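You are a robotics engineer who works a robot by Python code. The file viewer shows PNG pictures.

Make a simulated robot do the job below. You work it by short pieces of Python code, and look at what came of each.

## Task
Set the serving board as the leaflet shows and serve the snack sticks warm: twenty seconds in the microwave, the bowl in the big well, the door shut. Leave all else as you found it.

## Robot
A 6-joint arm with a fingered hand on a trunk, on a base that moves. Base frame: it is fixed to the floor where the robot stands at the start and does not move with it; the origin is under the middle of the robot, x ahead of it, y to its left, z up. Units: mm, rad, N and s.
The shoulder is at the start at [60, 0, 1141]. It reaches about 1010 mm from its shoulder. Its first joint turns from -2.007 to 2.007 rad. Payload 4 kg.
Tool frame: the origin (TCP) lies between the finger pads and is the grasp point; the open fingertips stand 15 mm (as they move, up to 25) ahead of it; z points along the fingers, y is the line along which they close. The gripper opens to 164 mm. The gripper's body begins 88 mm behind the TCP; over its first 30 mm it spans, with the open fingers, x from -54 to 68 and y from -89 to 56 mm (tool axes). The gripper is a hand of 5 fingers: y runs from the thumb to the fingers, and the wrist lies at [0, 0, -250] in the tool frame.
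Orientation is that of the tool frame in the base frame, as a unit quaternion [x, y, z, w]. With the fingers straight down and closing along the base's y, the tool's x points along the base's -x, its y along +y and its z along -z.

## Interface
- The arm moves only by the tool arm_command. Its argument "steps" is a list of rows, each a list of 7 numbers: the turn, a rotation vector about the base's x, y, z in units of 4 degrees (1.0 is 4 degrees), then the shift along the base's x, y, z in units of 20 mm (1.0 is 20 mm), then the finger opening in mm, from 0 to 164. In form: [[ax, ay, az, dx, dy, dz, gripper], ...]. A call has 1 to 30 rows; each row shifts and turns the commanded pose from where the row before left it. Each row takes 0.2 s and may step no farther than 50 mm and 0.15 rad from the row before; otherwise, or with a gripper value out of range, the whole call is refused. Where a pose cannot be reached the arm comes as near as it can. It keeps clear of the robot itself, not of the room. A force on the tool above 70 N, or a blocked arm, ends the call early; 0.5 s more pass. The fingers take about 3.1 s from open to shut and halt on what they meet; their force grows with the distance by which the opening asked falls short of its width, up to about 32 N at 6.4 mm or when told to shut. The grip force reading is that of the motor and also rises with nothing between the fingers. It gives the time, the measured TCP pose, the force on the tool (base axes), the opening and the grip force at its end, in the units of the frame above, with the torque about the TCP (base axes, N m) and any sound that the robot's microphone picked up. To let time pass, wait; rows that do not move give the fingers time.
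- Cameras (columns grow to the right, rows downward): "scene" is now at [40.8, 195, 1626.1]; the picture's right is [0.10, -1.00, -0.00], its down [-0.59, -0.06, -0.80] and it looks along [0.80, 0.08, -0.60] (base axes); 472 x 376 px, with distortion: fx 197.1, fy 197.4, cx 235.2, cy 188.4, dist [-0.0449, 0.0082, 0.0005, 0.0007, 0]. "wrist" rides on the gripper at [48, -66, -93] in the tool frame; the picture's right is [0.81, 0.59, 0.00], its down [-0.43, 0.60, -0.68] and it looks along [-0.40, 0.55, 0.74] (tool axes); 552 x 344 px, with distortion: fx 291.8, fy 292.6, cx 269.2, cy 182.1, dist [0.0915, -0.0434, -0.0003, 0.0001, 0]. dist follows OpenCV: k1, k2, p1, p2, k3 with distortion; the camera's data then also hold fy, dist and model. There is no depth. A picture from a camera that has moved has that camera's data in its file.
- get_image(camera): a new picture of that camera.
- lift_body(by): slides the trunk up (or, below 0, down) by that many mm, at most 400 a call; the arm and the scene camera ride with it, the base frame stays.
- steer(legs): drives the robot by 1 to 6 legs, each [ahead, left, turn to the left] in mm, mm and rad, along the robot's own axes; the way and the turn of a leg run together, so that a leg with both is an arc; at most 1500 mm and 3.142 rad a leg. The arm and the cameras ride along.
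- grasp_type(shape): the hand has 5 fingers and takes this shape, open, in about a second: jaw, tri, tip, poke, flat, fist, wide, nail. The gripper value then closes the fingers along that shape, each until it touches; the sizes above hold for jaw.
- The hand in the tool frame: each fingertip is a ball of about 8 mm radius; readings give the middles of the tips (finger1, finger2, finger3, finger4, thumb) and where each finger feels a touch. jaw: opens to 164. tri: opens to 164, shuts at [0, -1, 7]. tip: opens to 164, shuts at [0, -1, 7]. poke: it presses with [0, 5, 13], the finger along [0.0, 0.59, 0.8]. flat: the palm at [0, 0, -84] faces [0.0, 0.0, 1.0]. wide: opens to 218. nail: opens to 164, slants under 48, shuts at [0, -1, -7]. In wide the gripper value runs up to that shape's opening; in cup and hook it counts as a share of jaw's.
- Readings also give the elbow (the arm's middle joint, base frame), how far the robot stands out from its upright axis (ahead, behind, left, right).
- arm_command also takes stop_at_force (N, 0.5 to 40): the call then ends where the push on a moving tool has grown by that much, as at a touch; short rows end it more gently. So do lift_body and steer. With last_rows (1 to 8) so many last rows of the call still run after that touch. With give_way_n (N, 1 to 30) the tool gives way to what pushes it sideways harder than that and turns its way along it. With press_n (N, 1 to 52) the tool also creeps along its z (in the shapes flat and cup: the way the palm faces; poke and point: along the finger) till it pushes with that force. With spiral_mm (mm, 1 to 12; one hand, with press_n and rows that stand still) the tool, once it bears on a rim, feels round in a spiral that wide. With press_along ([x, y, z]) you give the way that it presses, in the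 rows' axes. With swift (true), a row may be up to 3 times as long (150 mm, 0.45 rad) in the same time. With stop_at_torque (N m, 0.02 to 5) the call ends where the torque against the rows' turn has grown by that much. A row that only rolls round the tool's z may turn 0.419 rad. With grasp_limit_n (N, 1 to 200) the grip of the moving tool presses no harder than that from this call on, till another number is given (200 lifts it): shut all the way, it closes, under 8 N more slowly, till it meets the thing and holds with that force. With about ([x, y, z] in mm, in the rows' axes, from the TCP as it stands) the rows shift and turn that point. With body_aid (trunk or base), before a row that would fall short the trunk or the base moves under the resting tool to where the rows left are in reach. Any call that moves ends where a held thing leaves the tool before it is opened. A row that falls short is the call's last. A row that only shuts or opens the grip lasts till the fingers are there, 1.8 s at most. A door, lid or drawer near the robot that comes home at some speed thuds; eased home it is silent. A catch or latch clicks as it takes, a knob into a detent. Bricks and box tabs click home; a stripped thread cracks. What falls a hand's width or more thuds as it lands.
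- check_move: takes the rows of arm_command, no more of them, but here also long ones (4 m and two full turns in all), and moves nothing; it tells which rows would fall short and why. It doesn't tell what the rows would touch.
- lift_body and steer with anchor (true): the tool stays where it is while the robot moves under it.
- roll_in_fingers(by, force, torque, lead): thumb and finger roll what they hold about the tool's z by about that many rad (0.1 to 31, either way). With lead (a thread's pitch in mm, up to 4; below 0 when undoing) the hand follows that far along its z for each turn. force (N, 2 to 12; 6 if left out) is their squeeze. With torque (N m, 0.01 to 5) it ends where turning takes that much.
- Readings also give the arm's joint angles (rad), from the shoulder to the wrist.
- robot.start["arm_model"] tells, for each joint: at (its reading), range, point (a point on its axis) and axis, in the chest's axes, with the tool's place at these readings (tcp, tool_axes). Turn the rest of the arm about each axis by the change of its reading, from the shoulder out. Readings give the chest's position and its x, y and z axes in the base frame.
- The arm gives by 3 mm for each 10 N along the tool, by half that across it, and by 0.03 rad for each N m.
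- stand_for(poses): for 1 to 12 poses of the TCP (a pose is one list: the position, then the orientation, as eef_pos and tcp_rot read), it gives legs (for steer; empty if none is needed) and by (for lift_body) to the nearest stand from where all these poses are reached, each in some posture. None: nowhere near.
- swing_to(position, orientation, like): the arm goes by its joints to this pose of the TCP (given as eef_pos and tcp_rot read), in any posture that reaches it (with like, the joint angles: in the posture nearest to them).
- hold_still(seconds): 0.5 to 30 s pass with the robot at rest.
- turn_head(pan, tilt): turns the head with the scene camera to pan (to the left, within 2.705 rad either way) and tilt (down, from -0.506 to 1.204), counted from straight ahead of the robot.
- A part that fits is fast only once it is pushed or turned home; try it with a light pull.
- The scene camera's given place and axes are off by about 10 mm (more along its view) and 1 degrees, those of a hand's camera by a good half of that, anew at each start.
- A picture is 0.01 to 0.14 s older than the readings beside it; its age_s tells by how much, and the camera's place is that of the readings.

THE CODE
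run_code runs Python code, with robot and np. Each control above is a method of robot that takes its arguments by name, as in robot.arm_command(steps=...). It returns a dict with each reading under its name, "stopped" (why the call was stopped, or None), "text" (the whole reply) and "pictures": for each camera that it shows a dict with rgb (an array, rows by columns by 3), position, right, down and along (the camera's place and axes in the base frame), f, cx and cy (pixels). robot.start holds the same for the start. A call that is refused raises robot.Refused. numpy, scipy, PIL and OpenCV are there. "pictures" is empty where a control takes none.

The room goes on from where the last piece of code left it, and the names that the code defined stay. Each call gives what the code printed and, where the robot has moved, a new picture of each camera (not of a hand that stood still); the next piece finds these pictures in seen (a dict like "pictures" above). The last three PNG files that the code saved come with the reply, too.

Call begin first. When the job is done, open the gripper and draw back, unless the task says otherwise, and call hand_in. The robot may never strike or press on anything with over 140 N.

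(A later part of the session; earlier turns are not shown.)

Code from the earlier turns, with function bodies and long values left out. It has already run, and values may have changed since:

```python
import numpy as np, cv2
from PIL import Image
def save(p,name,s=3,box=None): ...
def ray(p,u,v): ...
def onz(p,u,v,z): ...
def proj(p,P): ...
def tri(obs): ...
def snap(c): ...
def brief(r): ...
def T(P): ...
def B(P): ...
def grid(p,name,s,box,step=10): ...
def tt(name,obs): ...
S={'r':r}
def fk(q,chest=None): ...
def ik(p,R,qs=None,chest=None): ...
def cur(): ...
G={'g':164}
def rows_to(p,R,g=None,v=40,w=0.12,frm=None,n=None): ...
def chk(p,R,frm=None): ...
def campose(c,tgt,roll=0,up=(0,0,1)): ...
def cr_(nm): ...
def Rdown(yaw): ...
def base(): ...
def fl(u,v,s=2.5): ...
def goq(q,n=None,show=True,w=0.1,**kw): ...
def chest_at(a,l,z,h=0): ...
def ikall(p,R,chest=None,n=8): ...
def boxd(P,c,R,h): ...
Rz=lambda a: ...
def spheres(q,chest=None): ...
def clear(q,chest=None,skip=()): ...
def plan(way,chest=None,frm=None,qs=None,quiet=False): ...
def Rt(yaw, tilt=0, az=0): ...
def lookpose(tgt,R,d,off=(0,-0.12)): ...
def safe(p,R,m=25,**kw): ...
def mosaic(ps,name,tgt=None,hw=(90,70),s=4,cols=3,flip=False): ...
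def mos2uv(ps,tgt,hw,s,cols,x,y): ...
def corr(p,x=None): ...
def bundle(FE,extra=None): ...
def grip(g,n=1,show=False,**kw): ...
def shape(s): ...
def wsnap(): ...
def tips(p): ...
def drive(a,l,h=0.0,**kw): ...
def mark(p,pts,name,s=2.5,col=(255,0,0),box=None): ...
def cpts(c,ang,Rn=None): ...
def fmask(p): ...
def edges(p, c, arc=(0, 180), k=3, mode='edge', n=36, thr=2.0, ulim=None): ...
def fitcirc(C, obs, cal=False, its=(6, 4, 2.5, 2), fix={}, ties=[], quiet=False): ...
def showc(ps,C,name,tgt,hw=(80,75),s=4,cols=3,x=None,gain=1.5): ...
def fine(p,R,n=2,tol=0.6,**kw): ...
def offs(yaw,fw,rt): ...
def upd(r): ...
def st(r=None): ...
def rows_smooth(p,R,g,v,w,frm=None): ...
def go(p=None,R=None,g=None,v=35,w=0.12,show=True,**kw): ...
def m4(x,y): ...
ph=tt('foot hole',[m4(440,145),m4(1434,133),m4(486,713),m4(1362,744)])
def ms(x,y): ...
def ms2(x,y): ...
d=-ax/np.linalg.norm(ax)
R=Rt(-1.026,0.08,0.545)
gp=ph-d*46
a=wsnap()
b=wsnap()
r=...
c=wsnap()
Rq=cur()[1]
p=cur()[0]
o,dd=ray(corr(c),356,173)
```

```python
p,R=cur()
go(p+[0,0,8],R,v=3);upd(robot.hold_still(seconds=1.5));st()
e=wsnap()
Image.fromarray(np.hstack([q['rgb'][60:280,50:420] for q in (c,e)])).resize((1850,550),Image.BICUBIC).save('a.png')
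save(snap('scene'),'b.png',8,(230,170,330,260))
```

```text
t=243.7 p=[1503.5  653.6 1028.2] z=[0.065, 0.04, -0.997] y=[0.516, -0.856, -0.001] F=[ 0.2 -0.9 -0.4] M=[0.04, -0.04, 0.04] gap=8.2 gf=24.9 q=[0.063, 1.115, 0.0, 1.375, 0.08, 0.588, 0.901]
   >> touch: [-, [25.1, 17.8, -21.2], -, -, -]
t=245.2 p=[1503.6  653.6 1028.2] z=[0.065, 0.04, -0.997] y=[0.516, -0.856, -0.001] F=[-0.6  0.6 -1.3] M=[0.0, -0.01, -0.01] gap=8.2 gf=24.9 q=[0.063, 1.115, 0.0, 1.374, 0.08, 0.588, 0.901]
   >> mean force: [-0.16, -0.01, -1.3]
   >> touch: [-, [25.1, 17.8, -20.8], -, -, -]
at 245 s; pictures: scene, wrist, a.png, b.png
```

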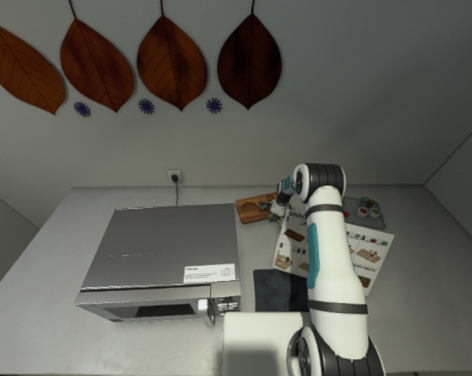

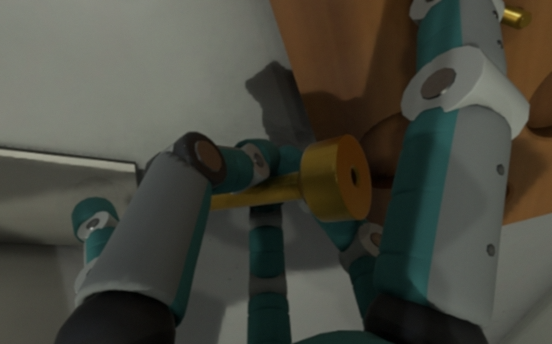

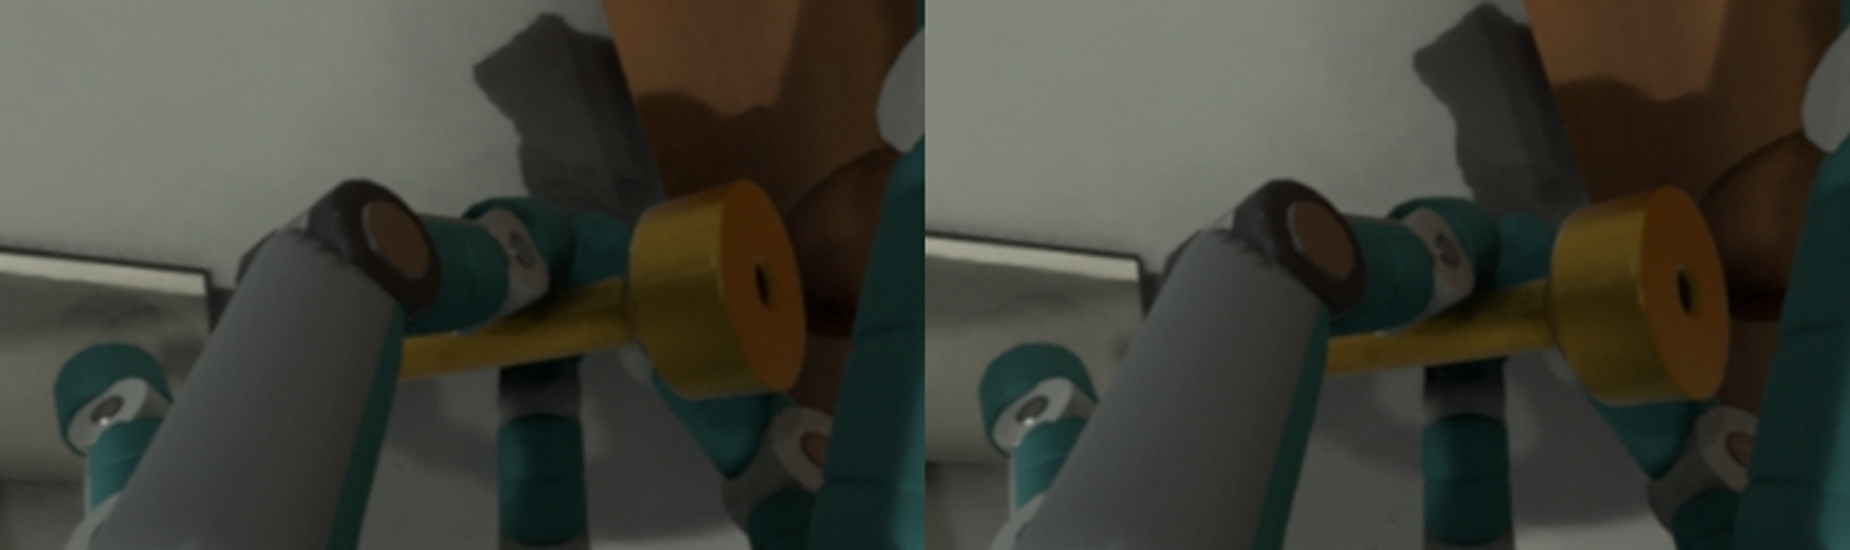

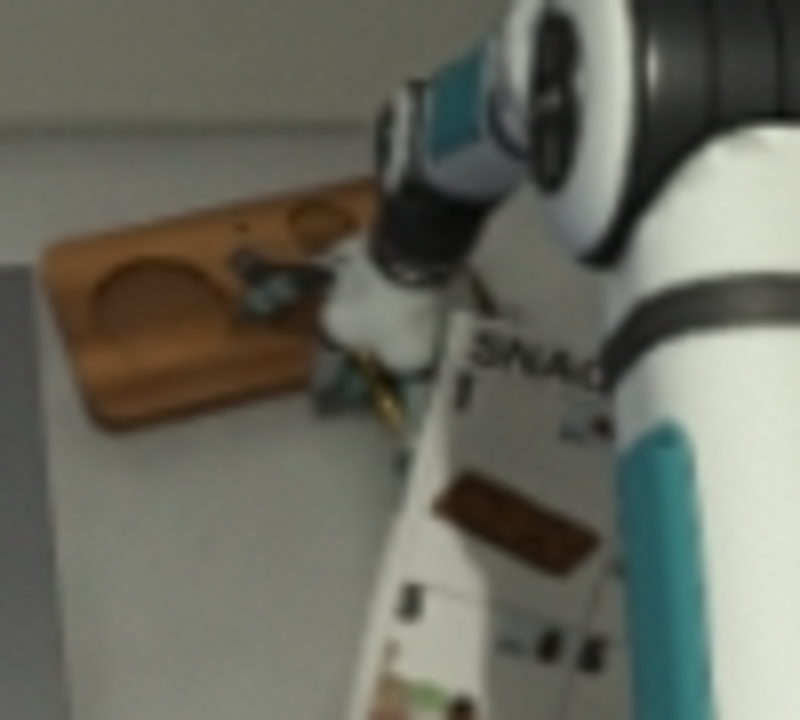

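```python
p,R=cur()
go(p+[0,0,12],R,v=3);upd(robot.hold_still(seconds=1.5));st()
e2=wsnap()
Image.fromarray(np.hstack([q['rgb'][60:280,50:420] for q in (e,e2)])).resize((1850,550),Image.BICUBIC).save('a.png')
save(snap('scene'),'b.png',8,(230,170,330,260))
```

```text
t=247.3 p=[1503.4  652.6 1043.7] z=[0.065, 0.04, -0.997] y=[0.516, -0.856, -0.001] F=[ 0.1  0.2 -1.5] M=[0.01, -0.04, -0.02] gap=8.1 gf=0.0 q=[0.065, 1.086, 0.0, 1.391, 0.079, 0.602, 0.902]
t=248.8 p=[1503.3  652.6 1043.4] z=[0.065, 0.04, -0.997] y=[0.516, -0.856, -0.001] F=[-0.4  1.  -1.3] M=[0.01, 0.03, 0.0] gap=0.0 gf=24.9 q=[0.065, 1.086, 0.0, 1.391, 0.079, 0.602, 0.902]
   >> mean force: [-0.07, 0.04, -0.6]
   >> touch: [-, [18.1, 16.2, -25.0], -, -, -]
at 249 s; pictures: scene, wrist, a.png, b.png
```

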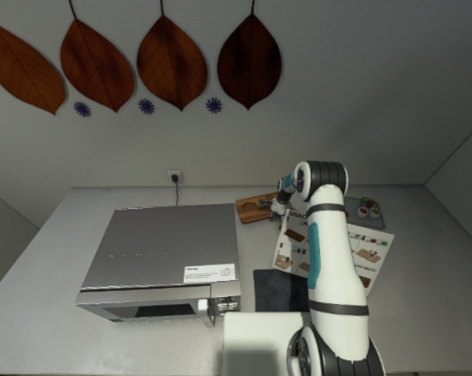

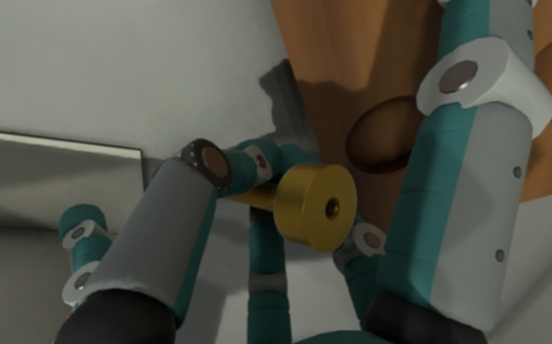

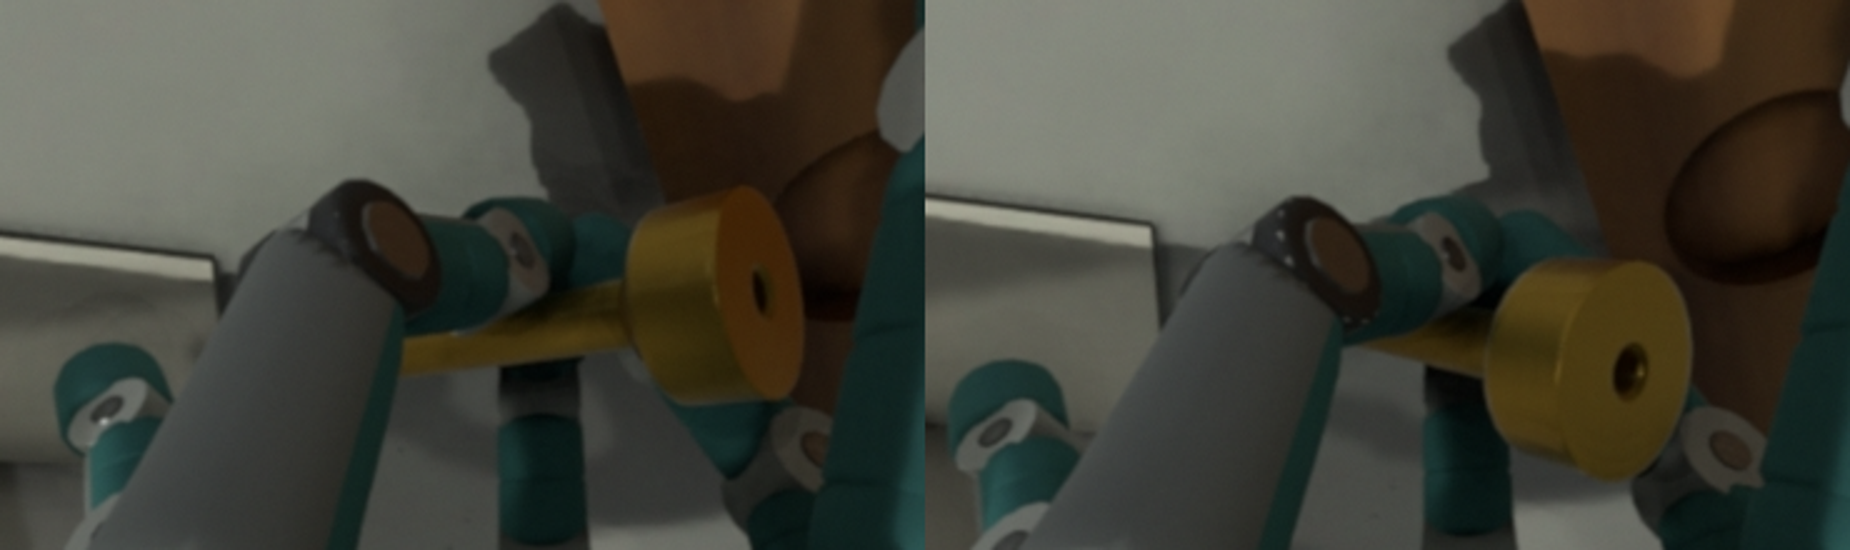

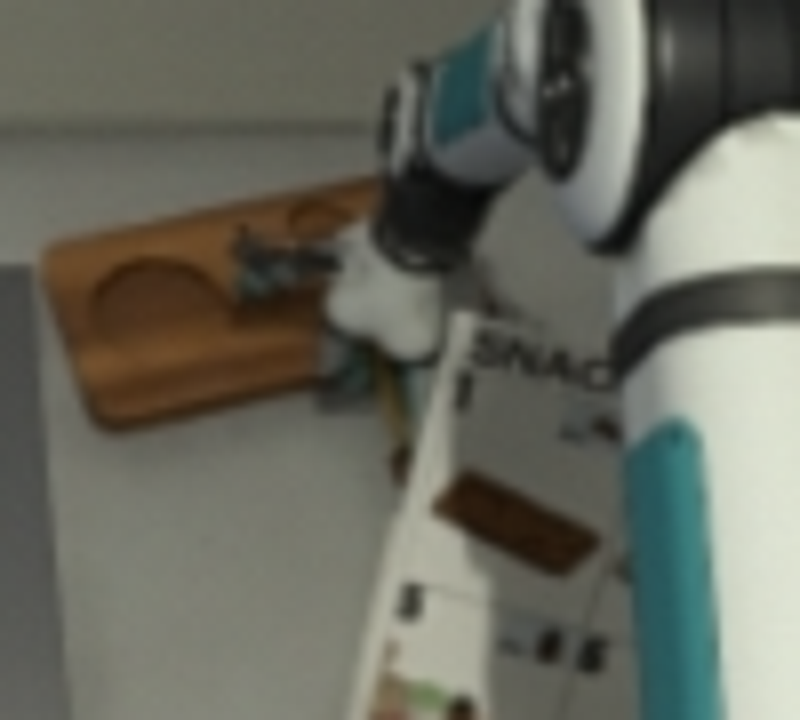

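```python
def follow(way,g=None,**kw):
    rows=[];prev=cur()
    if g is not None:G['g']=g
    for p,R in way:
        rows+=rows_to(p,R,frm=prev,n=1);prev=(np.array(p,float),R)
    for i in range(0,len(rows),30):
        r=upd(robot.arm_command(steps=rows[i:i+30],**kw))
        if r['stopped']:break
    st();return r
p,R=cur();L=62;h=0.545;head=p[:2]-L*np.array([np.cos(h),np.sin(h)]);way=[];heads=[]
pos=p[:2].copy();goal=np.array([1515,540.])
for i in range(1,31):
    pos=p[:2]+(goal-p[:2])*i/30
    v=pos-head;h=np.arctan2(v[1],v[0]);head=pos-L*v/np.linalg.norm(v)
    way.append(([*pos,1040],Rt(h-np.pi/2,0.08,h)));heads.append(head)
print(np.array(heads)[::4],h)
plan(way[::3])
r=follow(way)
e3=wsnap();save(e3,'a.png',2)
save(snap('scene'),'b.png',8,(230,170,350,260))
```

```text
[[1449.   619.7]
 [1445.2  618.3]
 [1444.8  618.2]
 [1448.   617.7]
 [1453.9  615.4]
 [1461.6  610.5]
 [1469.7  603.1]
 [1477.6  593.5]] -0.9604390485342669
plan err 0.0 [0.18, 1.15, 0.0, 1.27, -0.08, 0.67, 2.35] {'mw': (142, 'cam'), 'leaf': (39, 'fore'), 'table': (35, 'f3')}
t=255.4 p=[1516.3  539.7 1038. ] z=[0.047, -0.065, -0.997] y=[-0.822, -0.569, -0.002] F=[-1.4  0.2 -1.9] M=[0.02, -0.0, 0.02] gap=0.0 gf=24.9 q=[0.197, 1.159, 0.0, 1.251, -0.089, 0.67, 2.405]
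at 255 s; pictures: scene, wrist, a.png, b.png
```

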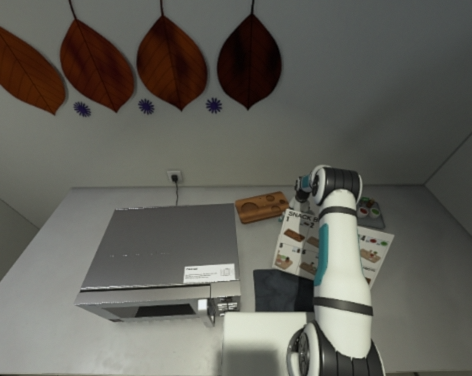

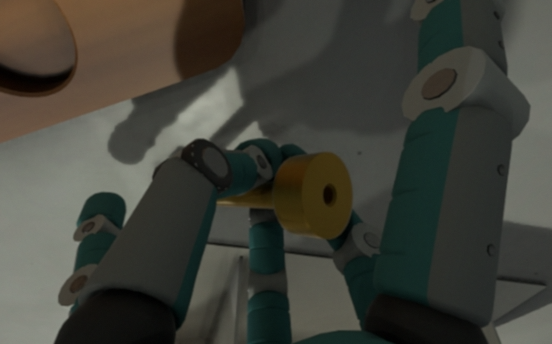

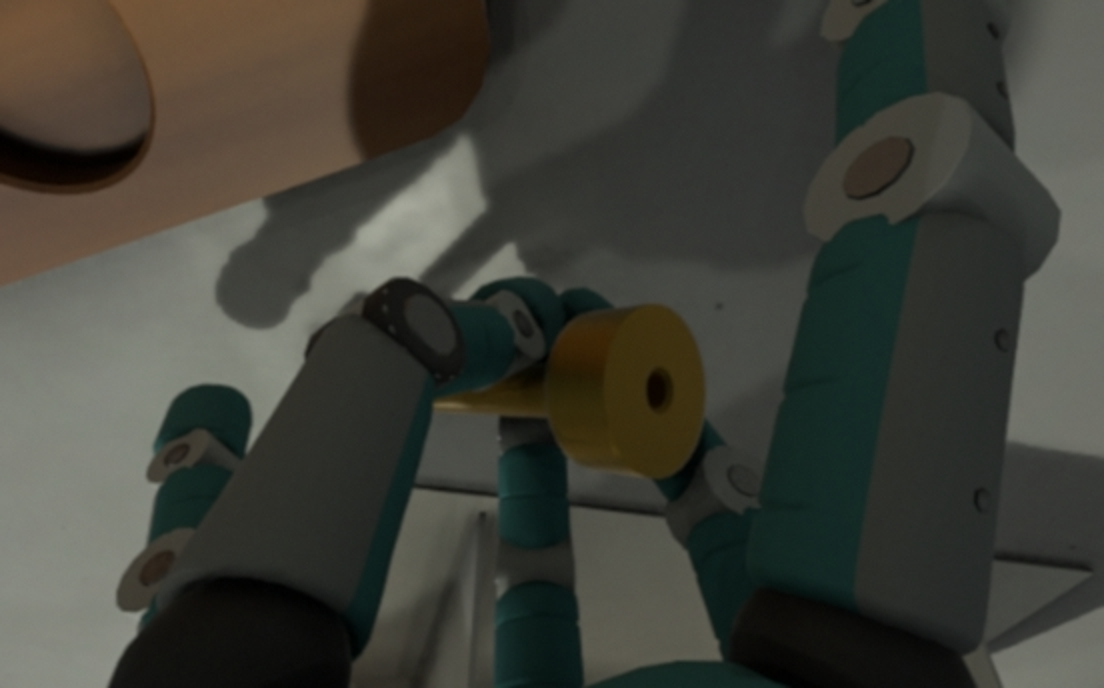

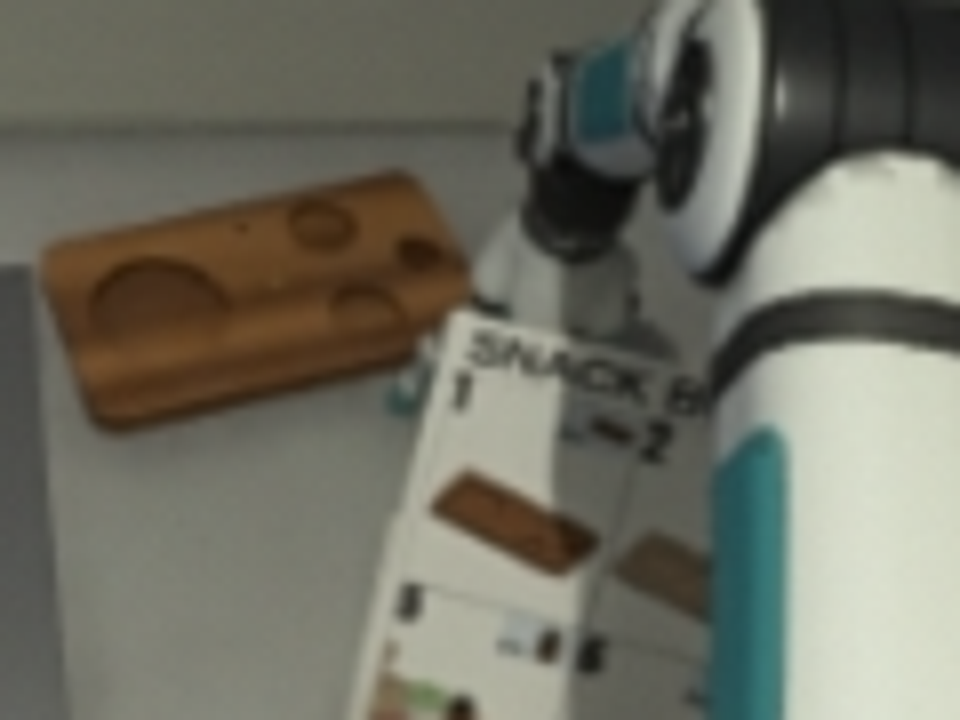

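```python
p,R=cur();head=heads[-1];way=[];goal=np.array([1528,410.])
for i in range(1,31):
    pos=p[:2]+(goal-p[:2])*i/30
    v=pos-head;h=np.arctan2(v[1],v[0]);head=pos-L*v/np.linalg.norm(v)
    way.append(([*pos,1038-8*i/30],Rt(h-np.pi/2,0.08*(1-i/30),h)))
print(head,h);plan(way[::3])
r=follow(way)
p,R=cur()
r=go([p[0],p[1],1007],R,v=3,stop_at_force=3)
e4=wsnap();save(e4,'a.png',2);print(r['fingertips'])
```

```text
[1518.   471.2] -1.4091332905179728
plan err 0.0 [0.38, 1.37, 0.0, 0.85, -0.0, 0.93, 2.59] {'leaf': (67, 'fore'), 'table': (27, 'f1')}
t=262.3 p=[1526.7  412.1 1030. ] z=[-0.004, -0.01, -1.0] y=[-0.987, -0.161, 0.005] F=[ 0.3  0.2 -0.7] M=[-0.02, -0.01, -0.02] gap=0.0 gf=25.0 q=[0.389, 1.365, 0.0, 0.841, -0.009, 0.932, 2.597]
   !! 264.8 stopped in row 8: the force on the tool changed by as much as was asked; the commanded pose now lies on the row's line, as far along as the tool got
t=264.8 p=[1526.8  412.7 1006.3] z=[-0.004, -0.01, -1.0] y=[-0.987, -0.161, 0.005] F=[0.5 0.6 2.4] M=[0.02, 0.01, 0.01] gap=0.0 gf=25.0 q=[0.389, 1.436, 0.0, 0.768, -0.009, 0.935, 2.597]
[[89.5, -29.2, 5.2], [5.6, 5.1, 7.0], [-6.2, 3.6, 7.5], [-89.5, -28.9, 5.7], [-0.1, -2.7, 3.0]]
at 265 s; pictures: scene, wrist, a.png
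```

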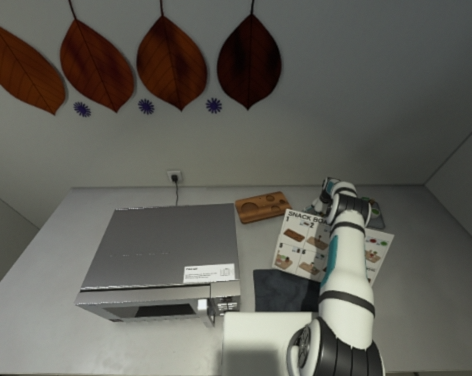

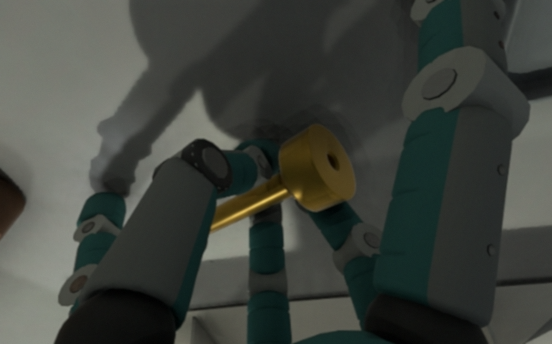

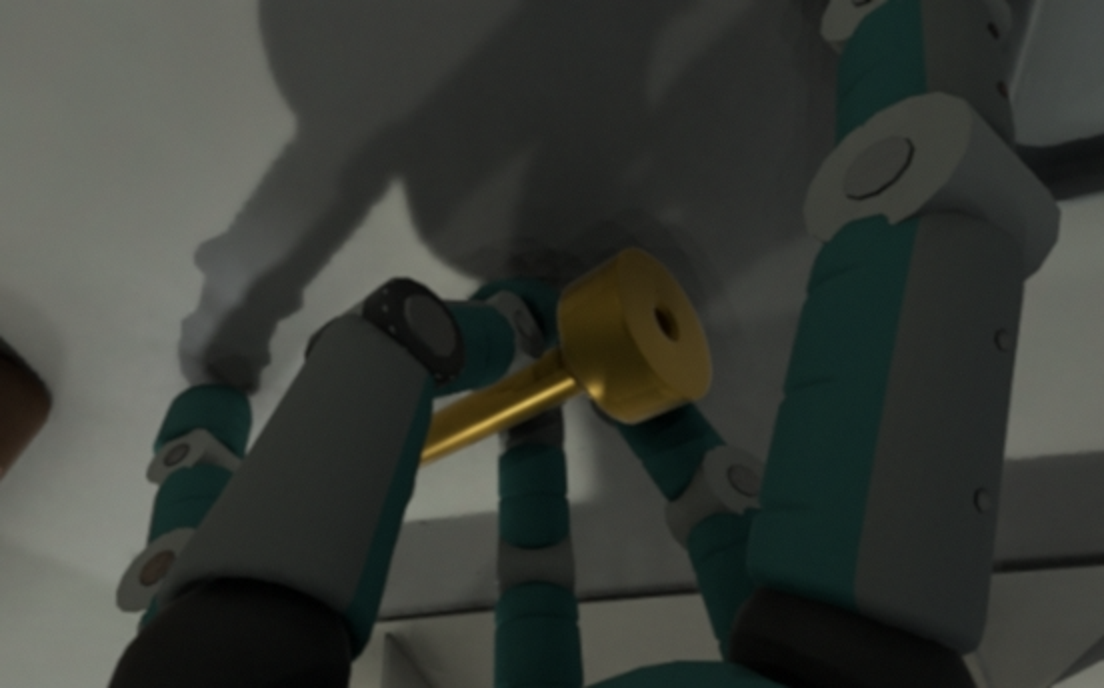

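```python
p,R=cur();go(p+[0,0,2.5],R,show=False)
for g in (6,10,14,18,23,30,40): grip(g,3)
st();e5=wsnap()
p,R=cur();go(p+[0,0,50],R,v=6,show=False);LP2=[wsnap()]
go(p+[0,40,110],R,show=False,g=120);LP2.append(wsnap())
safe([1520,440,1120],Rt(-1.6),show=False);LP2.append(wsnap())
safe([1520,460,1120],Rt(-0.6),show=False);LP2.append(wsnap());st()
def sheet(ps,name,s=1.75,cols=2,gain=1.3):
    ims=[np.clip(q['rgb']*gain,0,255).astype(np.uint8) for q in ps]
    while len(ims)%cols: ims.append(ims[0]*0)
    im=Image.fromarray(np.vstack([np.hstack(ims[i:i+cols]) for i in range(0,len(ims),cols)]));im.resize((int(im.width*s),int(im.height*s)),Image.BICUBIC).save(name)
    S['sheet']=(ps,s,cols)
def sh(x,y):
    ps,s,cols=S['sheet'];w=552*s;h=344*s;i=int(x//w)+cols*int(y//h);return corr(ps[i]),(x%w+.5)/s-.5,(y%h+.5)/s-.5
sheet(LP2,'a.png')
```

```text
t=272.9 p=[1527.7  411.7 1009.2] z=[-0.004, -0.01, -1.0] y=[-0.987, -0.161, 0.005] F=[-1.1 -0.6  0. ] M=[0.0, 0.03, 0.0] gap=41.2 gf=0.0 q=[0.389, 1.426, 0.0, 0.784, -0.009, 0.93, 2.597]
   >> mean force: [0.17, -0.28, -0.07]
t=283.5 p=[1517.2  461.5 1120.8] z=[-0.004, 0.005, -1.0] y=[0.829, -0.56, -0.006] F=[-0.5  0.3 -0.6] M=[-0.02, 0.0, 0.01] gap=118.1 gf=0.1 q=[0.332, 1.096, 0.0, 1.121, 0.005, 0.929, 0.262]
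at 283 s; pictures: scene, wrist, a.png
```

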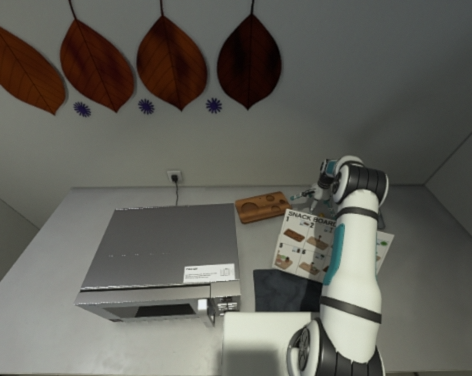

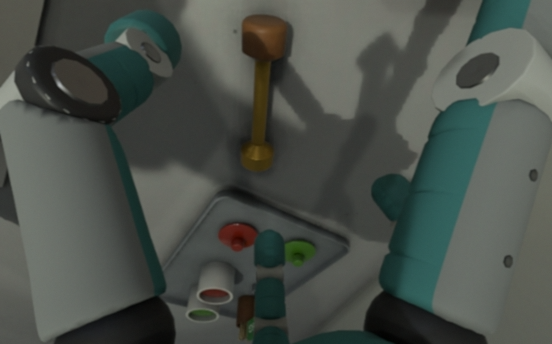

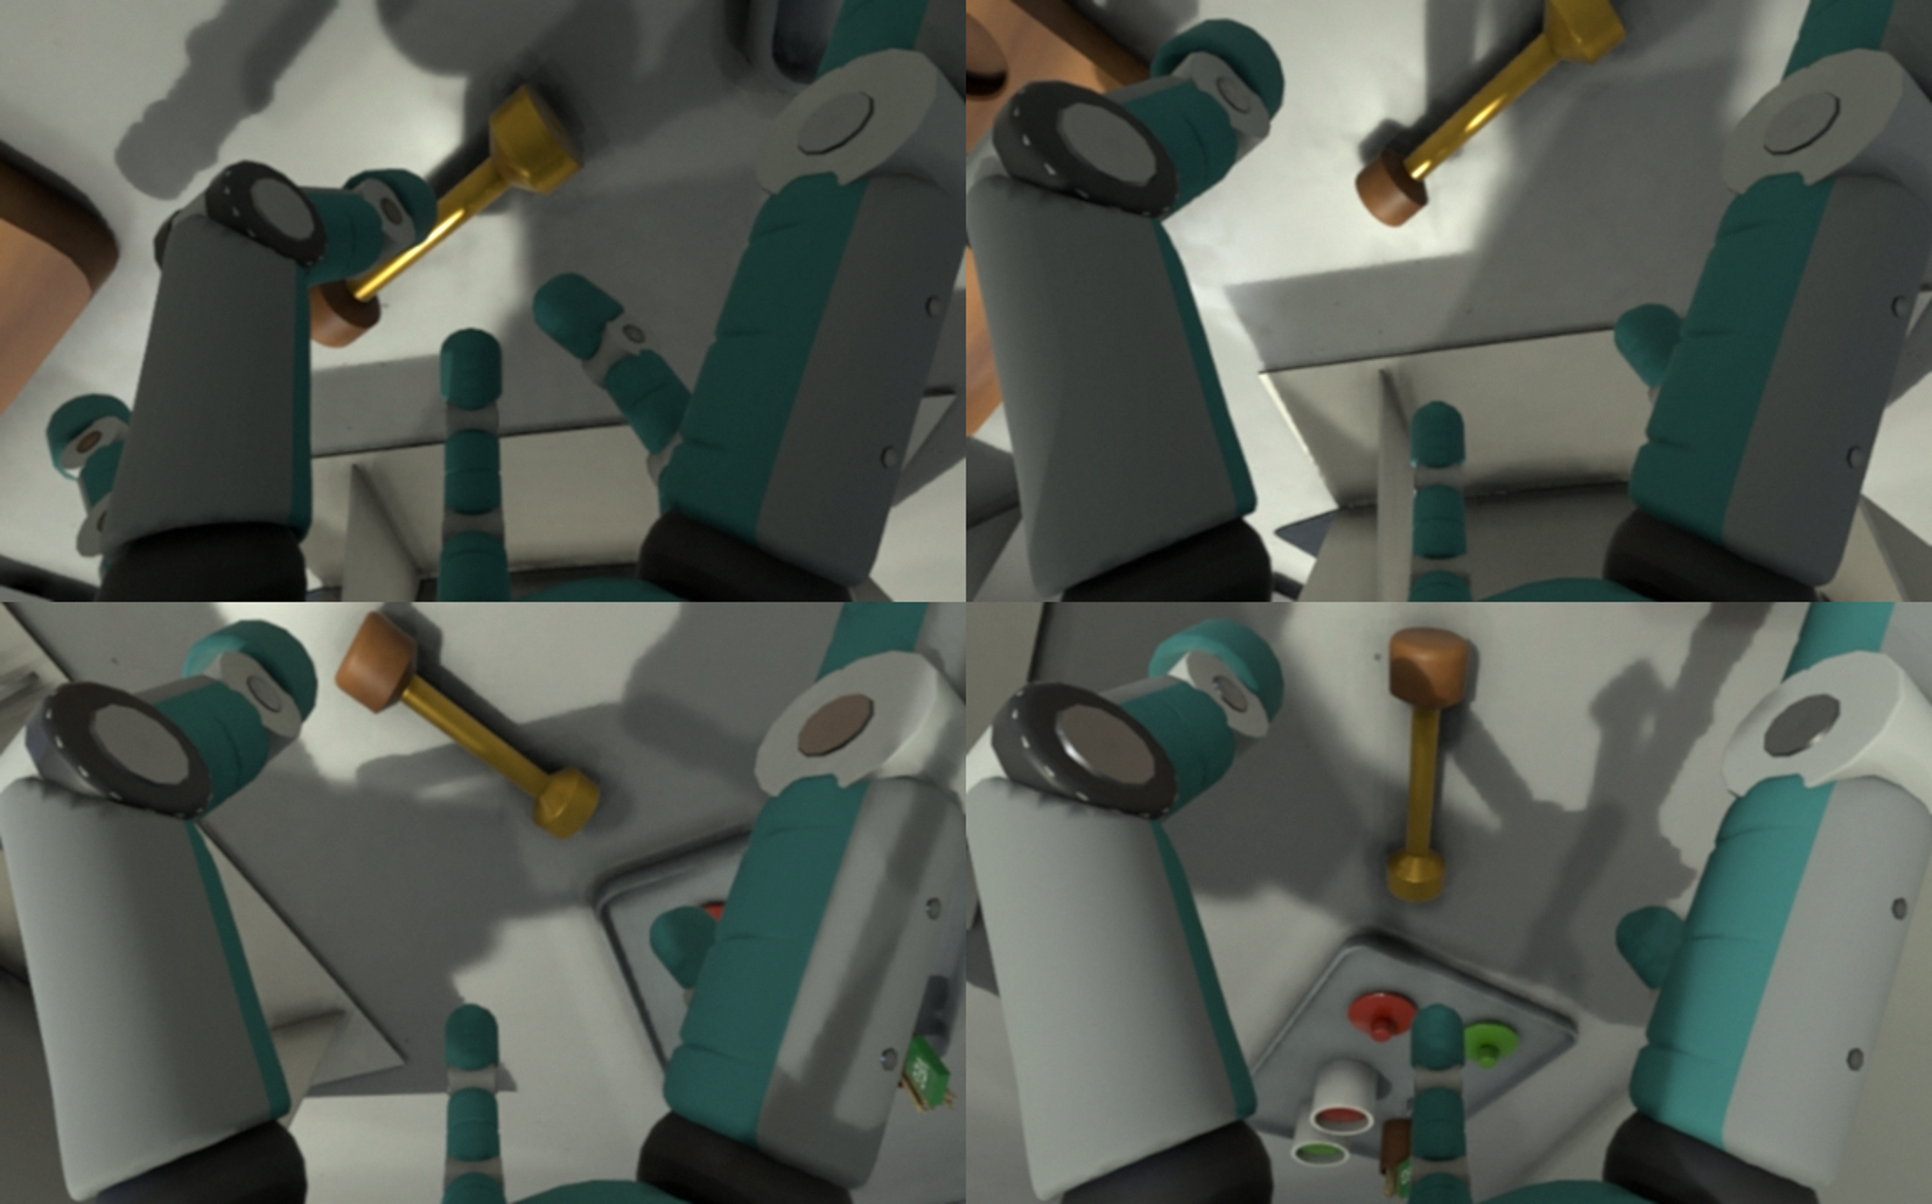

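```python
hd=tt('head',[sh(1391,189),sh(377,662),sh(1428,668)])
ft=tt('foot',[sh(537,139),sh(569,803),sh(1416,877)])
nk=tt('neck',[sh(360,294),sh(1413,171)])
d=ft-hd;print(np.linalg.norm(d));d[2]=0;d/=np.linalg.norm(d);h=np.arctan2(d[1],d[0]);print(h)
print('tray corners',[T(onz(*sh(x,y),1000)) for x,y in[(1360,932),(1578,1030),(597,897)]])
def cyl(c0,dirv,prof):
    dirv=np.array(dirv,float);u=np.cross(dirv,[0,0,1.] if abs(dirv[2])<0.9 else [1,0,0.]);u/=np.linalg.norm(u);v=np.cross(dirv,u)
    return [c0+dirv*s+r*(u*np.cos(t)+v*np.sin(t)) for s,r in prof for t in np.linspace(0,6.283,20,endpoint=False)]
hd[2]=1006
ims=[mark(corr(q),cyl(hd,d,[(-11,15),(11,15.6),(np.linalg.norm(ft-hd)-8,16),(np.linalg.norm(ft-hd)+8,16)]),None,3,box=(170,0,380,200)) for q in LP2[1:]]
Image.fromarray(np.hstack(ims)).save('a.png')
```

```text
head [1509.8  483.7 1004.9] [0.7, 0.9, 0.3]
foot [1538.7  381.5 1005.1] [0.9, 1.1, 0.3]
neck [1511.1  469.7 1005. ] [1.2, 1.2]
106.2282222739731
-1.2953348803878018
tray corners [array([1520.5,  324.7, 1000. ]), array([1702.2,  278.4, 1000. ]), array([1520.4,  314.2, 1000. ])]
at 283 s; pictures: a.png
```

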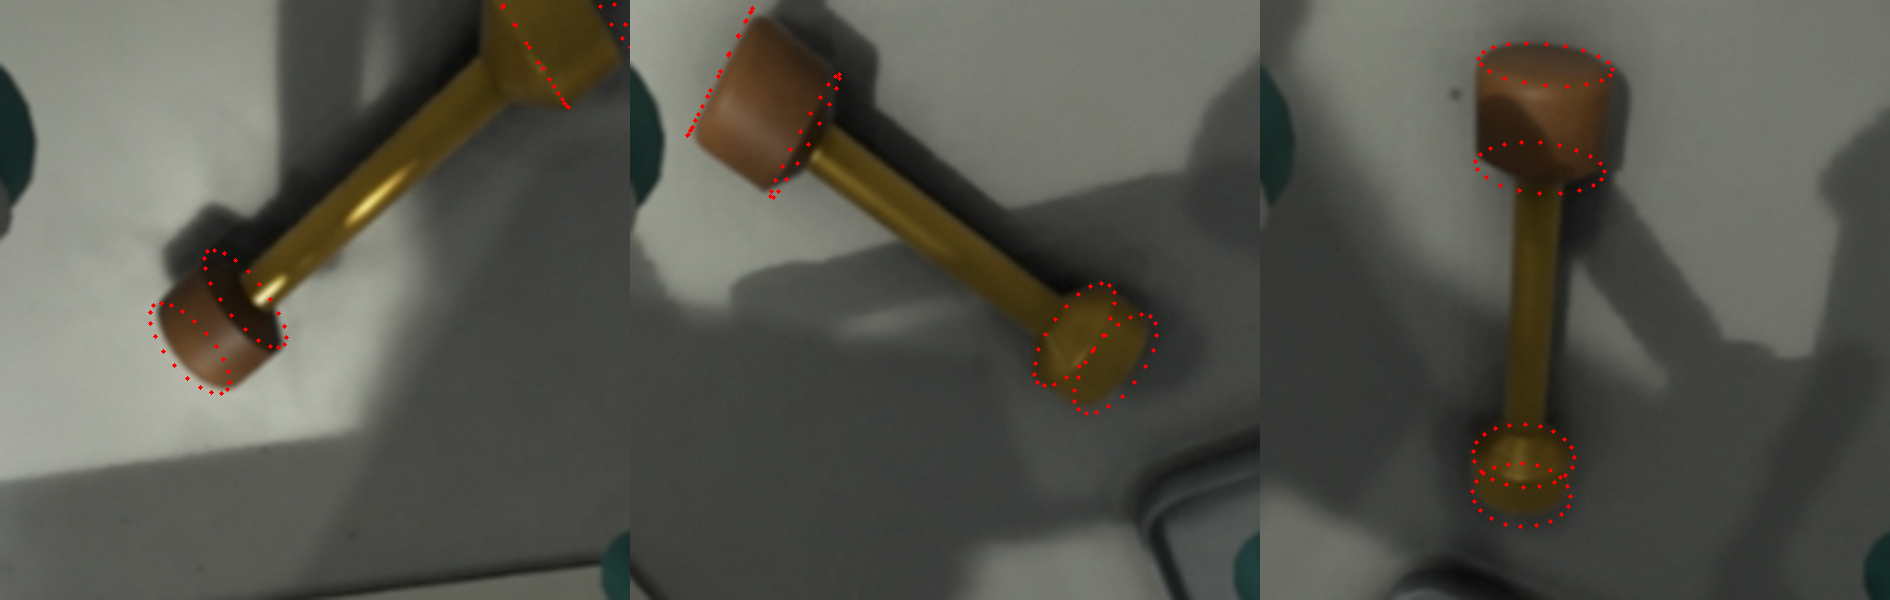

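```python
hd=np.array([1509.3,483.0,1005]);gp=hd+d*33;yaw=h+np.pi/2
R=Rt(yaw);print(gp,yaw)
safe([gp[0],gp[1],1100],R,g=26,show=False);grip(26,3)
fine([gp[0],gp[1],1035],R,v=12);a=wsnap()
fine([gp[0],gp[1],1008],R,v=5,stop_at_force=3);b=wsnap()
sheet([a,b],'a.png')
```

```text
[1518.3  451.2 1005. ] 0.2754614464070948
t=290.3 p=[1517.6  452.3 1035.7] z=[-0.002, 0.001, -1.0] y=[0.962, 0.273, -0.001] F=[-0.1 -0.3  1.1] M=[0.03, 0.03, 0.0] gap=25.8 gf=0.1 q=[0.344, 1.278, 0.0, 1.005, 0.002, 0.86, -0.618]
t=292.8 p=[1517.8  450.5 1007.6] z=[-0.002, 0.001, -1.0] y=[0.962, 0.273, -0.001] F=[ 0.9  0.1 -0.1] M=[0.02, 0.01, 0.0] gap=25.8 gf=0.0 q=[0.344, 1.342, 0.0, 0.956, 0.002, 0.843, -0.62]
at 293 s; pictures: scene, wrist, a.png
```

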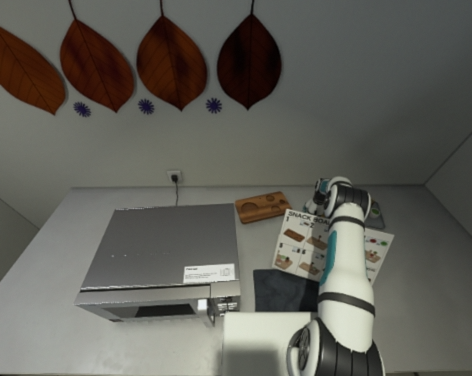

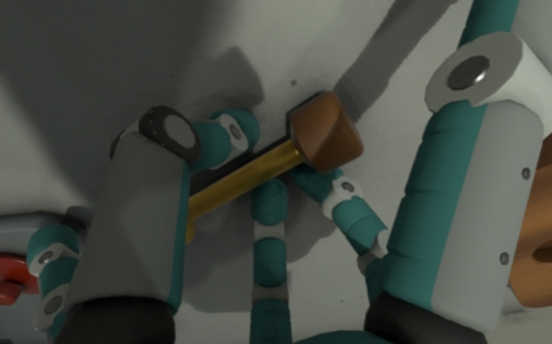

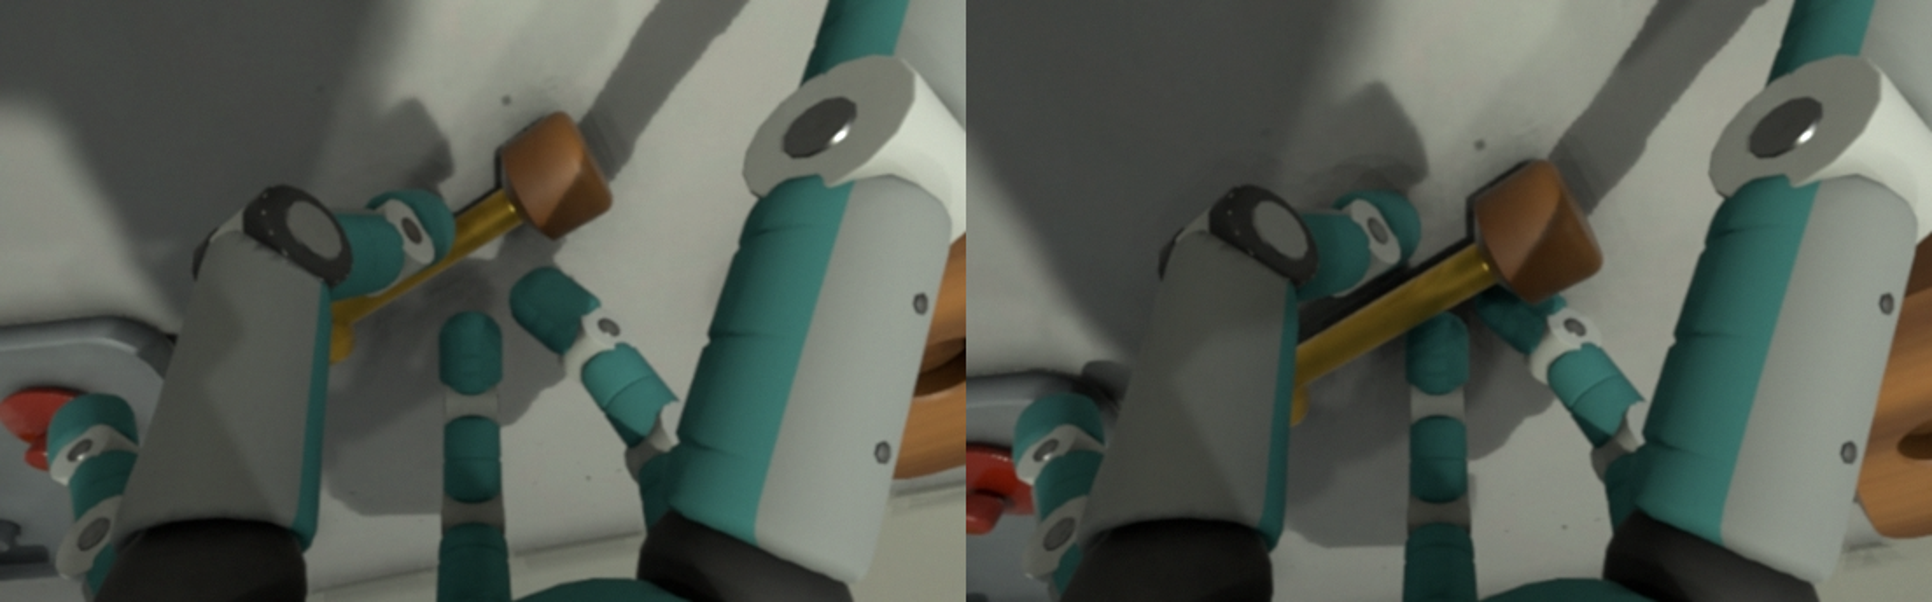

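```python
p,R=cur();go(p-d*2,R,show=False)
grip(18,2);grip(12,2)
r=grip(0,3,show=True,grasp_limit_n=7);print(r['fingertips']);a=wsnap()
r=grip(0,3,show=True,grasp_limit_n=12);print(r['fingertips']);b=wsnap()
p,R=cur();go(p+[0,0,12]+d*3,R,v=3);upd(robot.hold_still(seconds=1));c=wsnap()
p,R=cur();go(p+[0,0,13]+d*5,R,v=3);upd(robot.hold_still(seconds=1));st();e=wsnap()
sheet([a,b,c,e],'a.png')
```

```text
t=296.4 p=[1518.1  454.3 1007.4] z=[-0.002, 0.001, -1.0] y=[0.962, 0.273, -0.001] F=[-0.3  0.1  0.1] M=[0.01, 0.0, -0.01] gap=17.6 gf=7.7 q=[0.34, 1.337, 0.0, 0.965, 0.002, 0.84, -0.616]
   >> mean force: [-0.19, 0.09, 0.13]
   >> touch: [-, [6.2, 5.1, 4.1], [-7.0, 5.0, 3.0], -, [0.4, -7.4, 3.3]]
[[88.8, -29.0, 4.5], [6.7, 9.4, 5.0], [-8.1, 10.3, 4.1], [-89.8, -28.6, 5.7], [0.1, -13.4, 5.1]]
t=297.1 p=[1518.1  454.2 1007.4] z=[-0.002, 0.001, -1.0] y=[0.962, 0.273, -0.001] F=[-0.4  0.6 -0.4] M=[-0.0, -0.02, 0.01] gap=17.1 gf=12.2 q=[0.34, 1.337, 0.0, 0.965, 0.002, 0.84, -0.616]
   >> mean force: [-0.26, -0.22, 0.18]
   >> touch: [-, [6.7, 4.7, 3.4], [-5.5, 4.1, 3.2], -, [0.3, -7.7, 3.5]]
[[88.8, -29.0, 4.5], [7.6, 8.8, 3.6], [-7.1, 9.9, 4.2], [-89.8, -28.6, 5.7], [0.2, -12.3, 3.5]]
t=299.2 p=[1518.2  452.2 1020. ] z=[-0.003, 0.004, -1.0] y=[0.962, 0.273, -0.001] F=[ 0.4 -0.2 -0.8] M=[0.06, 0.02, 0.03] gap=15.8 gf=12.5 q=[0.342, 1.316, 0.0, 0.972, 0.003, 0.853, -0.618]
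   >> touch: [-, [5.8, 5.1, 3.4], [-7.0, 4.8, 3.7], -, [-0.1, -8.6, 3.2]]
t=302.2 p=[1518.9  447.3 1032.6] z=[-0.003, 0.004, -1.0] y=[0.962, 0.273, -0.001] F=[-0.3  0.5 -1.3] M=[0.05, -0.02, 0.01] gap=16.7 gf=12.0 q=[0.349, 1.292, 0.0, 0.983, 0.003, 0.867, -0.623]
   >> touch: [-, [5.9, 3.7, 2.9], [-6.2, 4.5, 2.3], -, [0.5, -7.4, 3.0]]
t=303.2 p=[1519.   447.1 1033. ] z=[-0.003, 0.004, -1.0] y=[0.962, 0.273, -0.001] F=[ 0.3  0.5 -1.2] M=[0.04, 0.01, 0.02] gap=16.7 gf=11.9 q=[0.349, 1.292, 0.0, 0.983, 0.003, 0.869, -0.623]
   >> mean force: [0.03, 0.08, -1.17]
   >> touch: [-, [6.4, 3.7, 2.9], [-7.3, 4.4, 3.4], -, [0.9, -7.2, 3.0]]
at 303 s; pictures: scene, wrist, a.png
```

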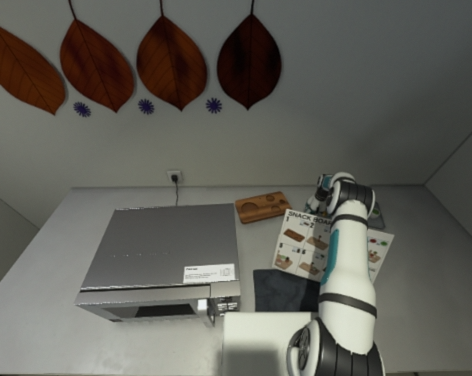

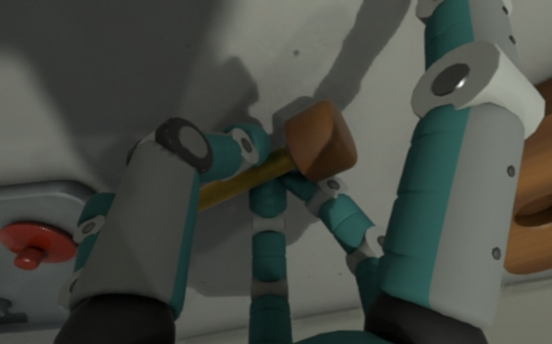

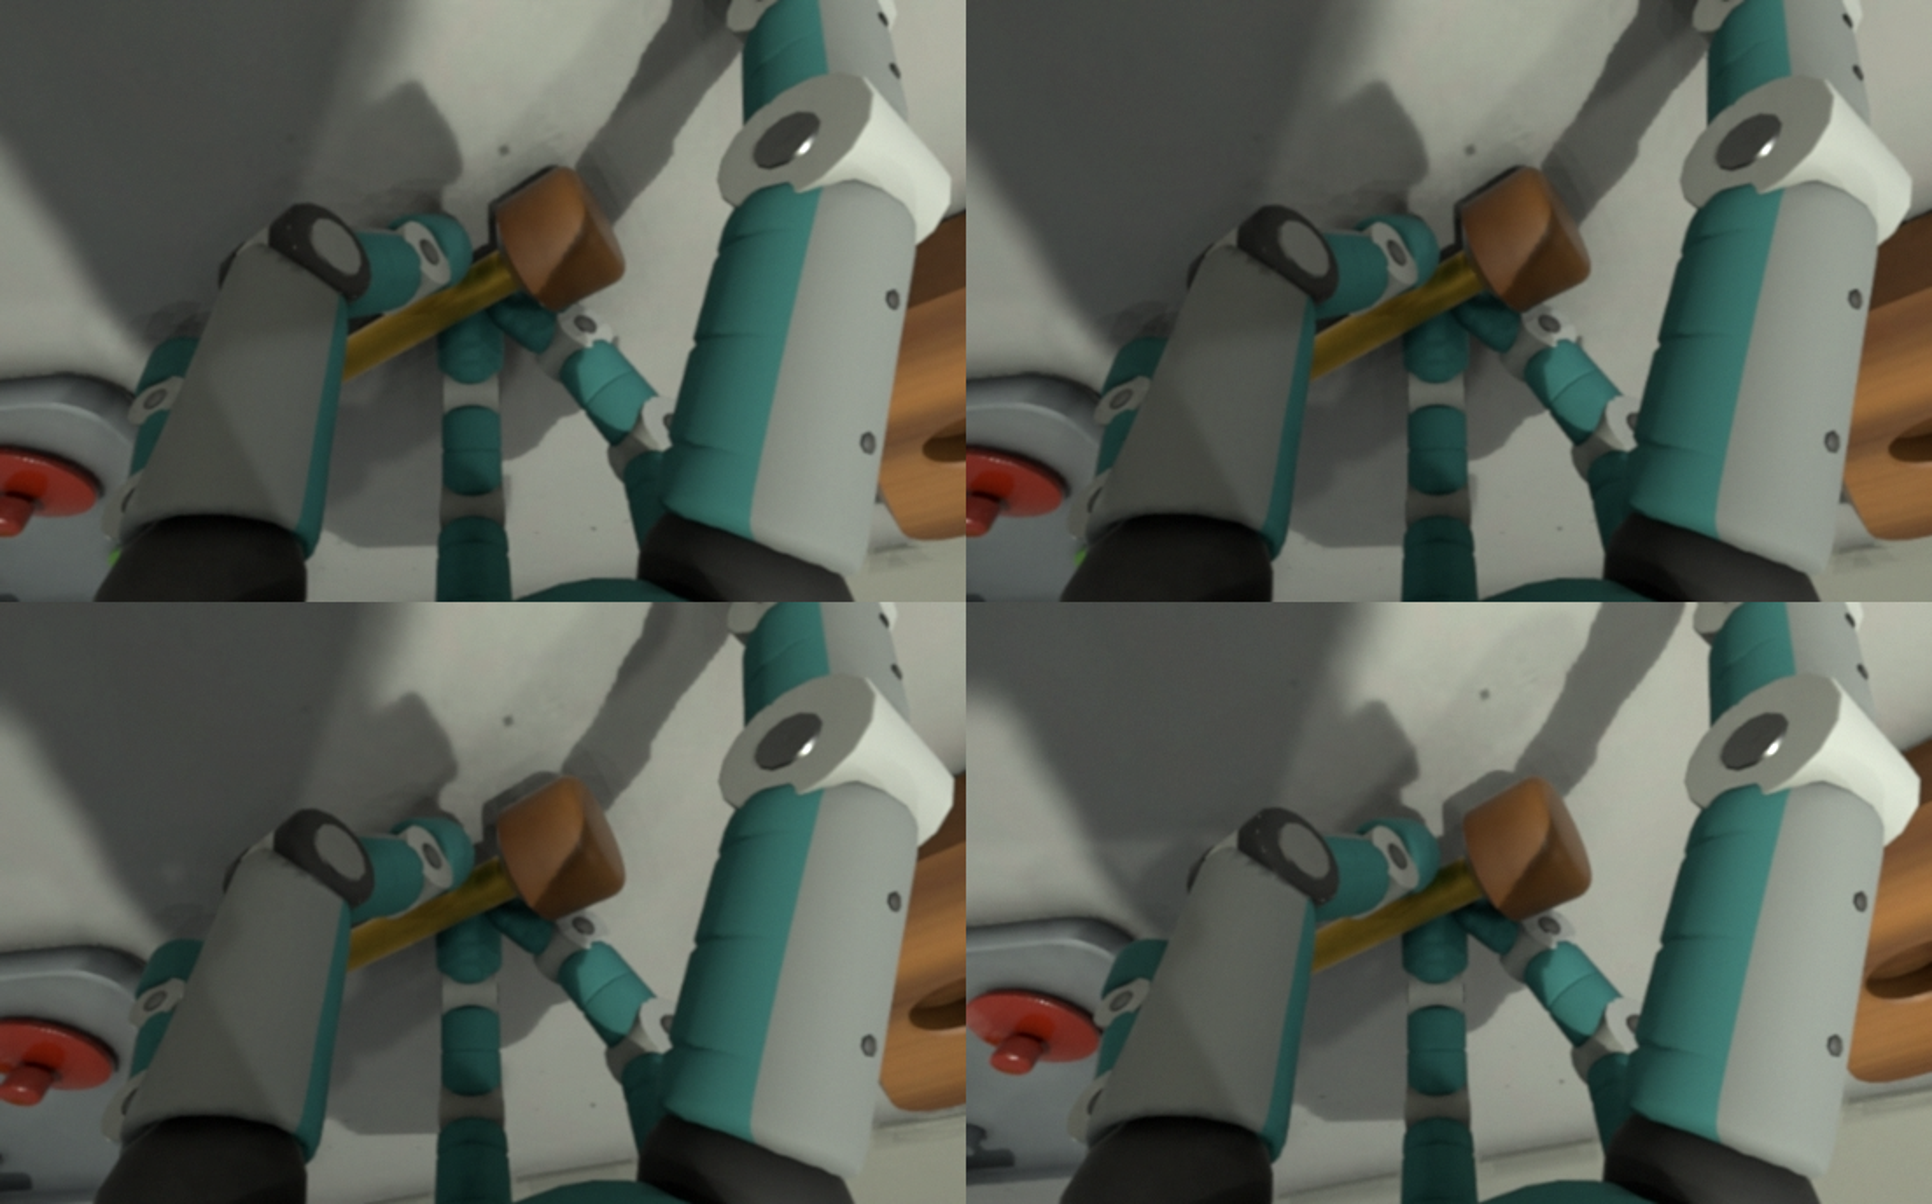

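```python
ps=[]
for f in (7,4.5):
    r=grip(0,5,show=True,grasp_limit_n=f);ps.append(wsnap())
sheet(ps,'a.png')
```

```text
t=304.4 p=[1519.   447.1 1033. ] z=[-0.003, 0.004, -1.0] y=[0.962, 0.273, -0.001] F=[-0.6  0.1 -0.8] M=[0.02, 0.01, -0.04] gap=16.0 gf=6.9 q=[0.349, 1.292, 0.0, 0.983, 0.003, 0.869, -0.623]
   >> mean force: [0.03, 0.06, -1.21]
   >> touch: [-, [7.6, 3.8, 3.3], [-8.6, 3.9, 3.2], -, [-0.7, -8.4, 3.3]]
t=305.6 p=[1519.   447.1 1033. ] z=[-0.003, 0.004, -1.0] y=[0.962, 0.273, -0.001] F=[ 0.3  0.5 -0.5] M=[0.0, 0.0, 0.0] gap=15.5 gf=4.4 q=[0.349, 1.292, 0.0, 0.983, 0.003, 0.869, -0.623]
   >> mean force: [-0.17, 0.17, -1.21]
   >> touch: [-, [11.7, 6.8, 0.8], [-7.9, 3.9, 4.2], -, [-0.2, -6.7, 3.6]]
at 306 s; pictures: scene, wrist, a.png
```

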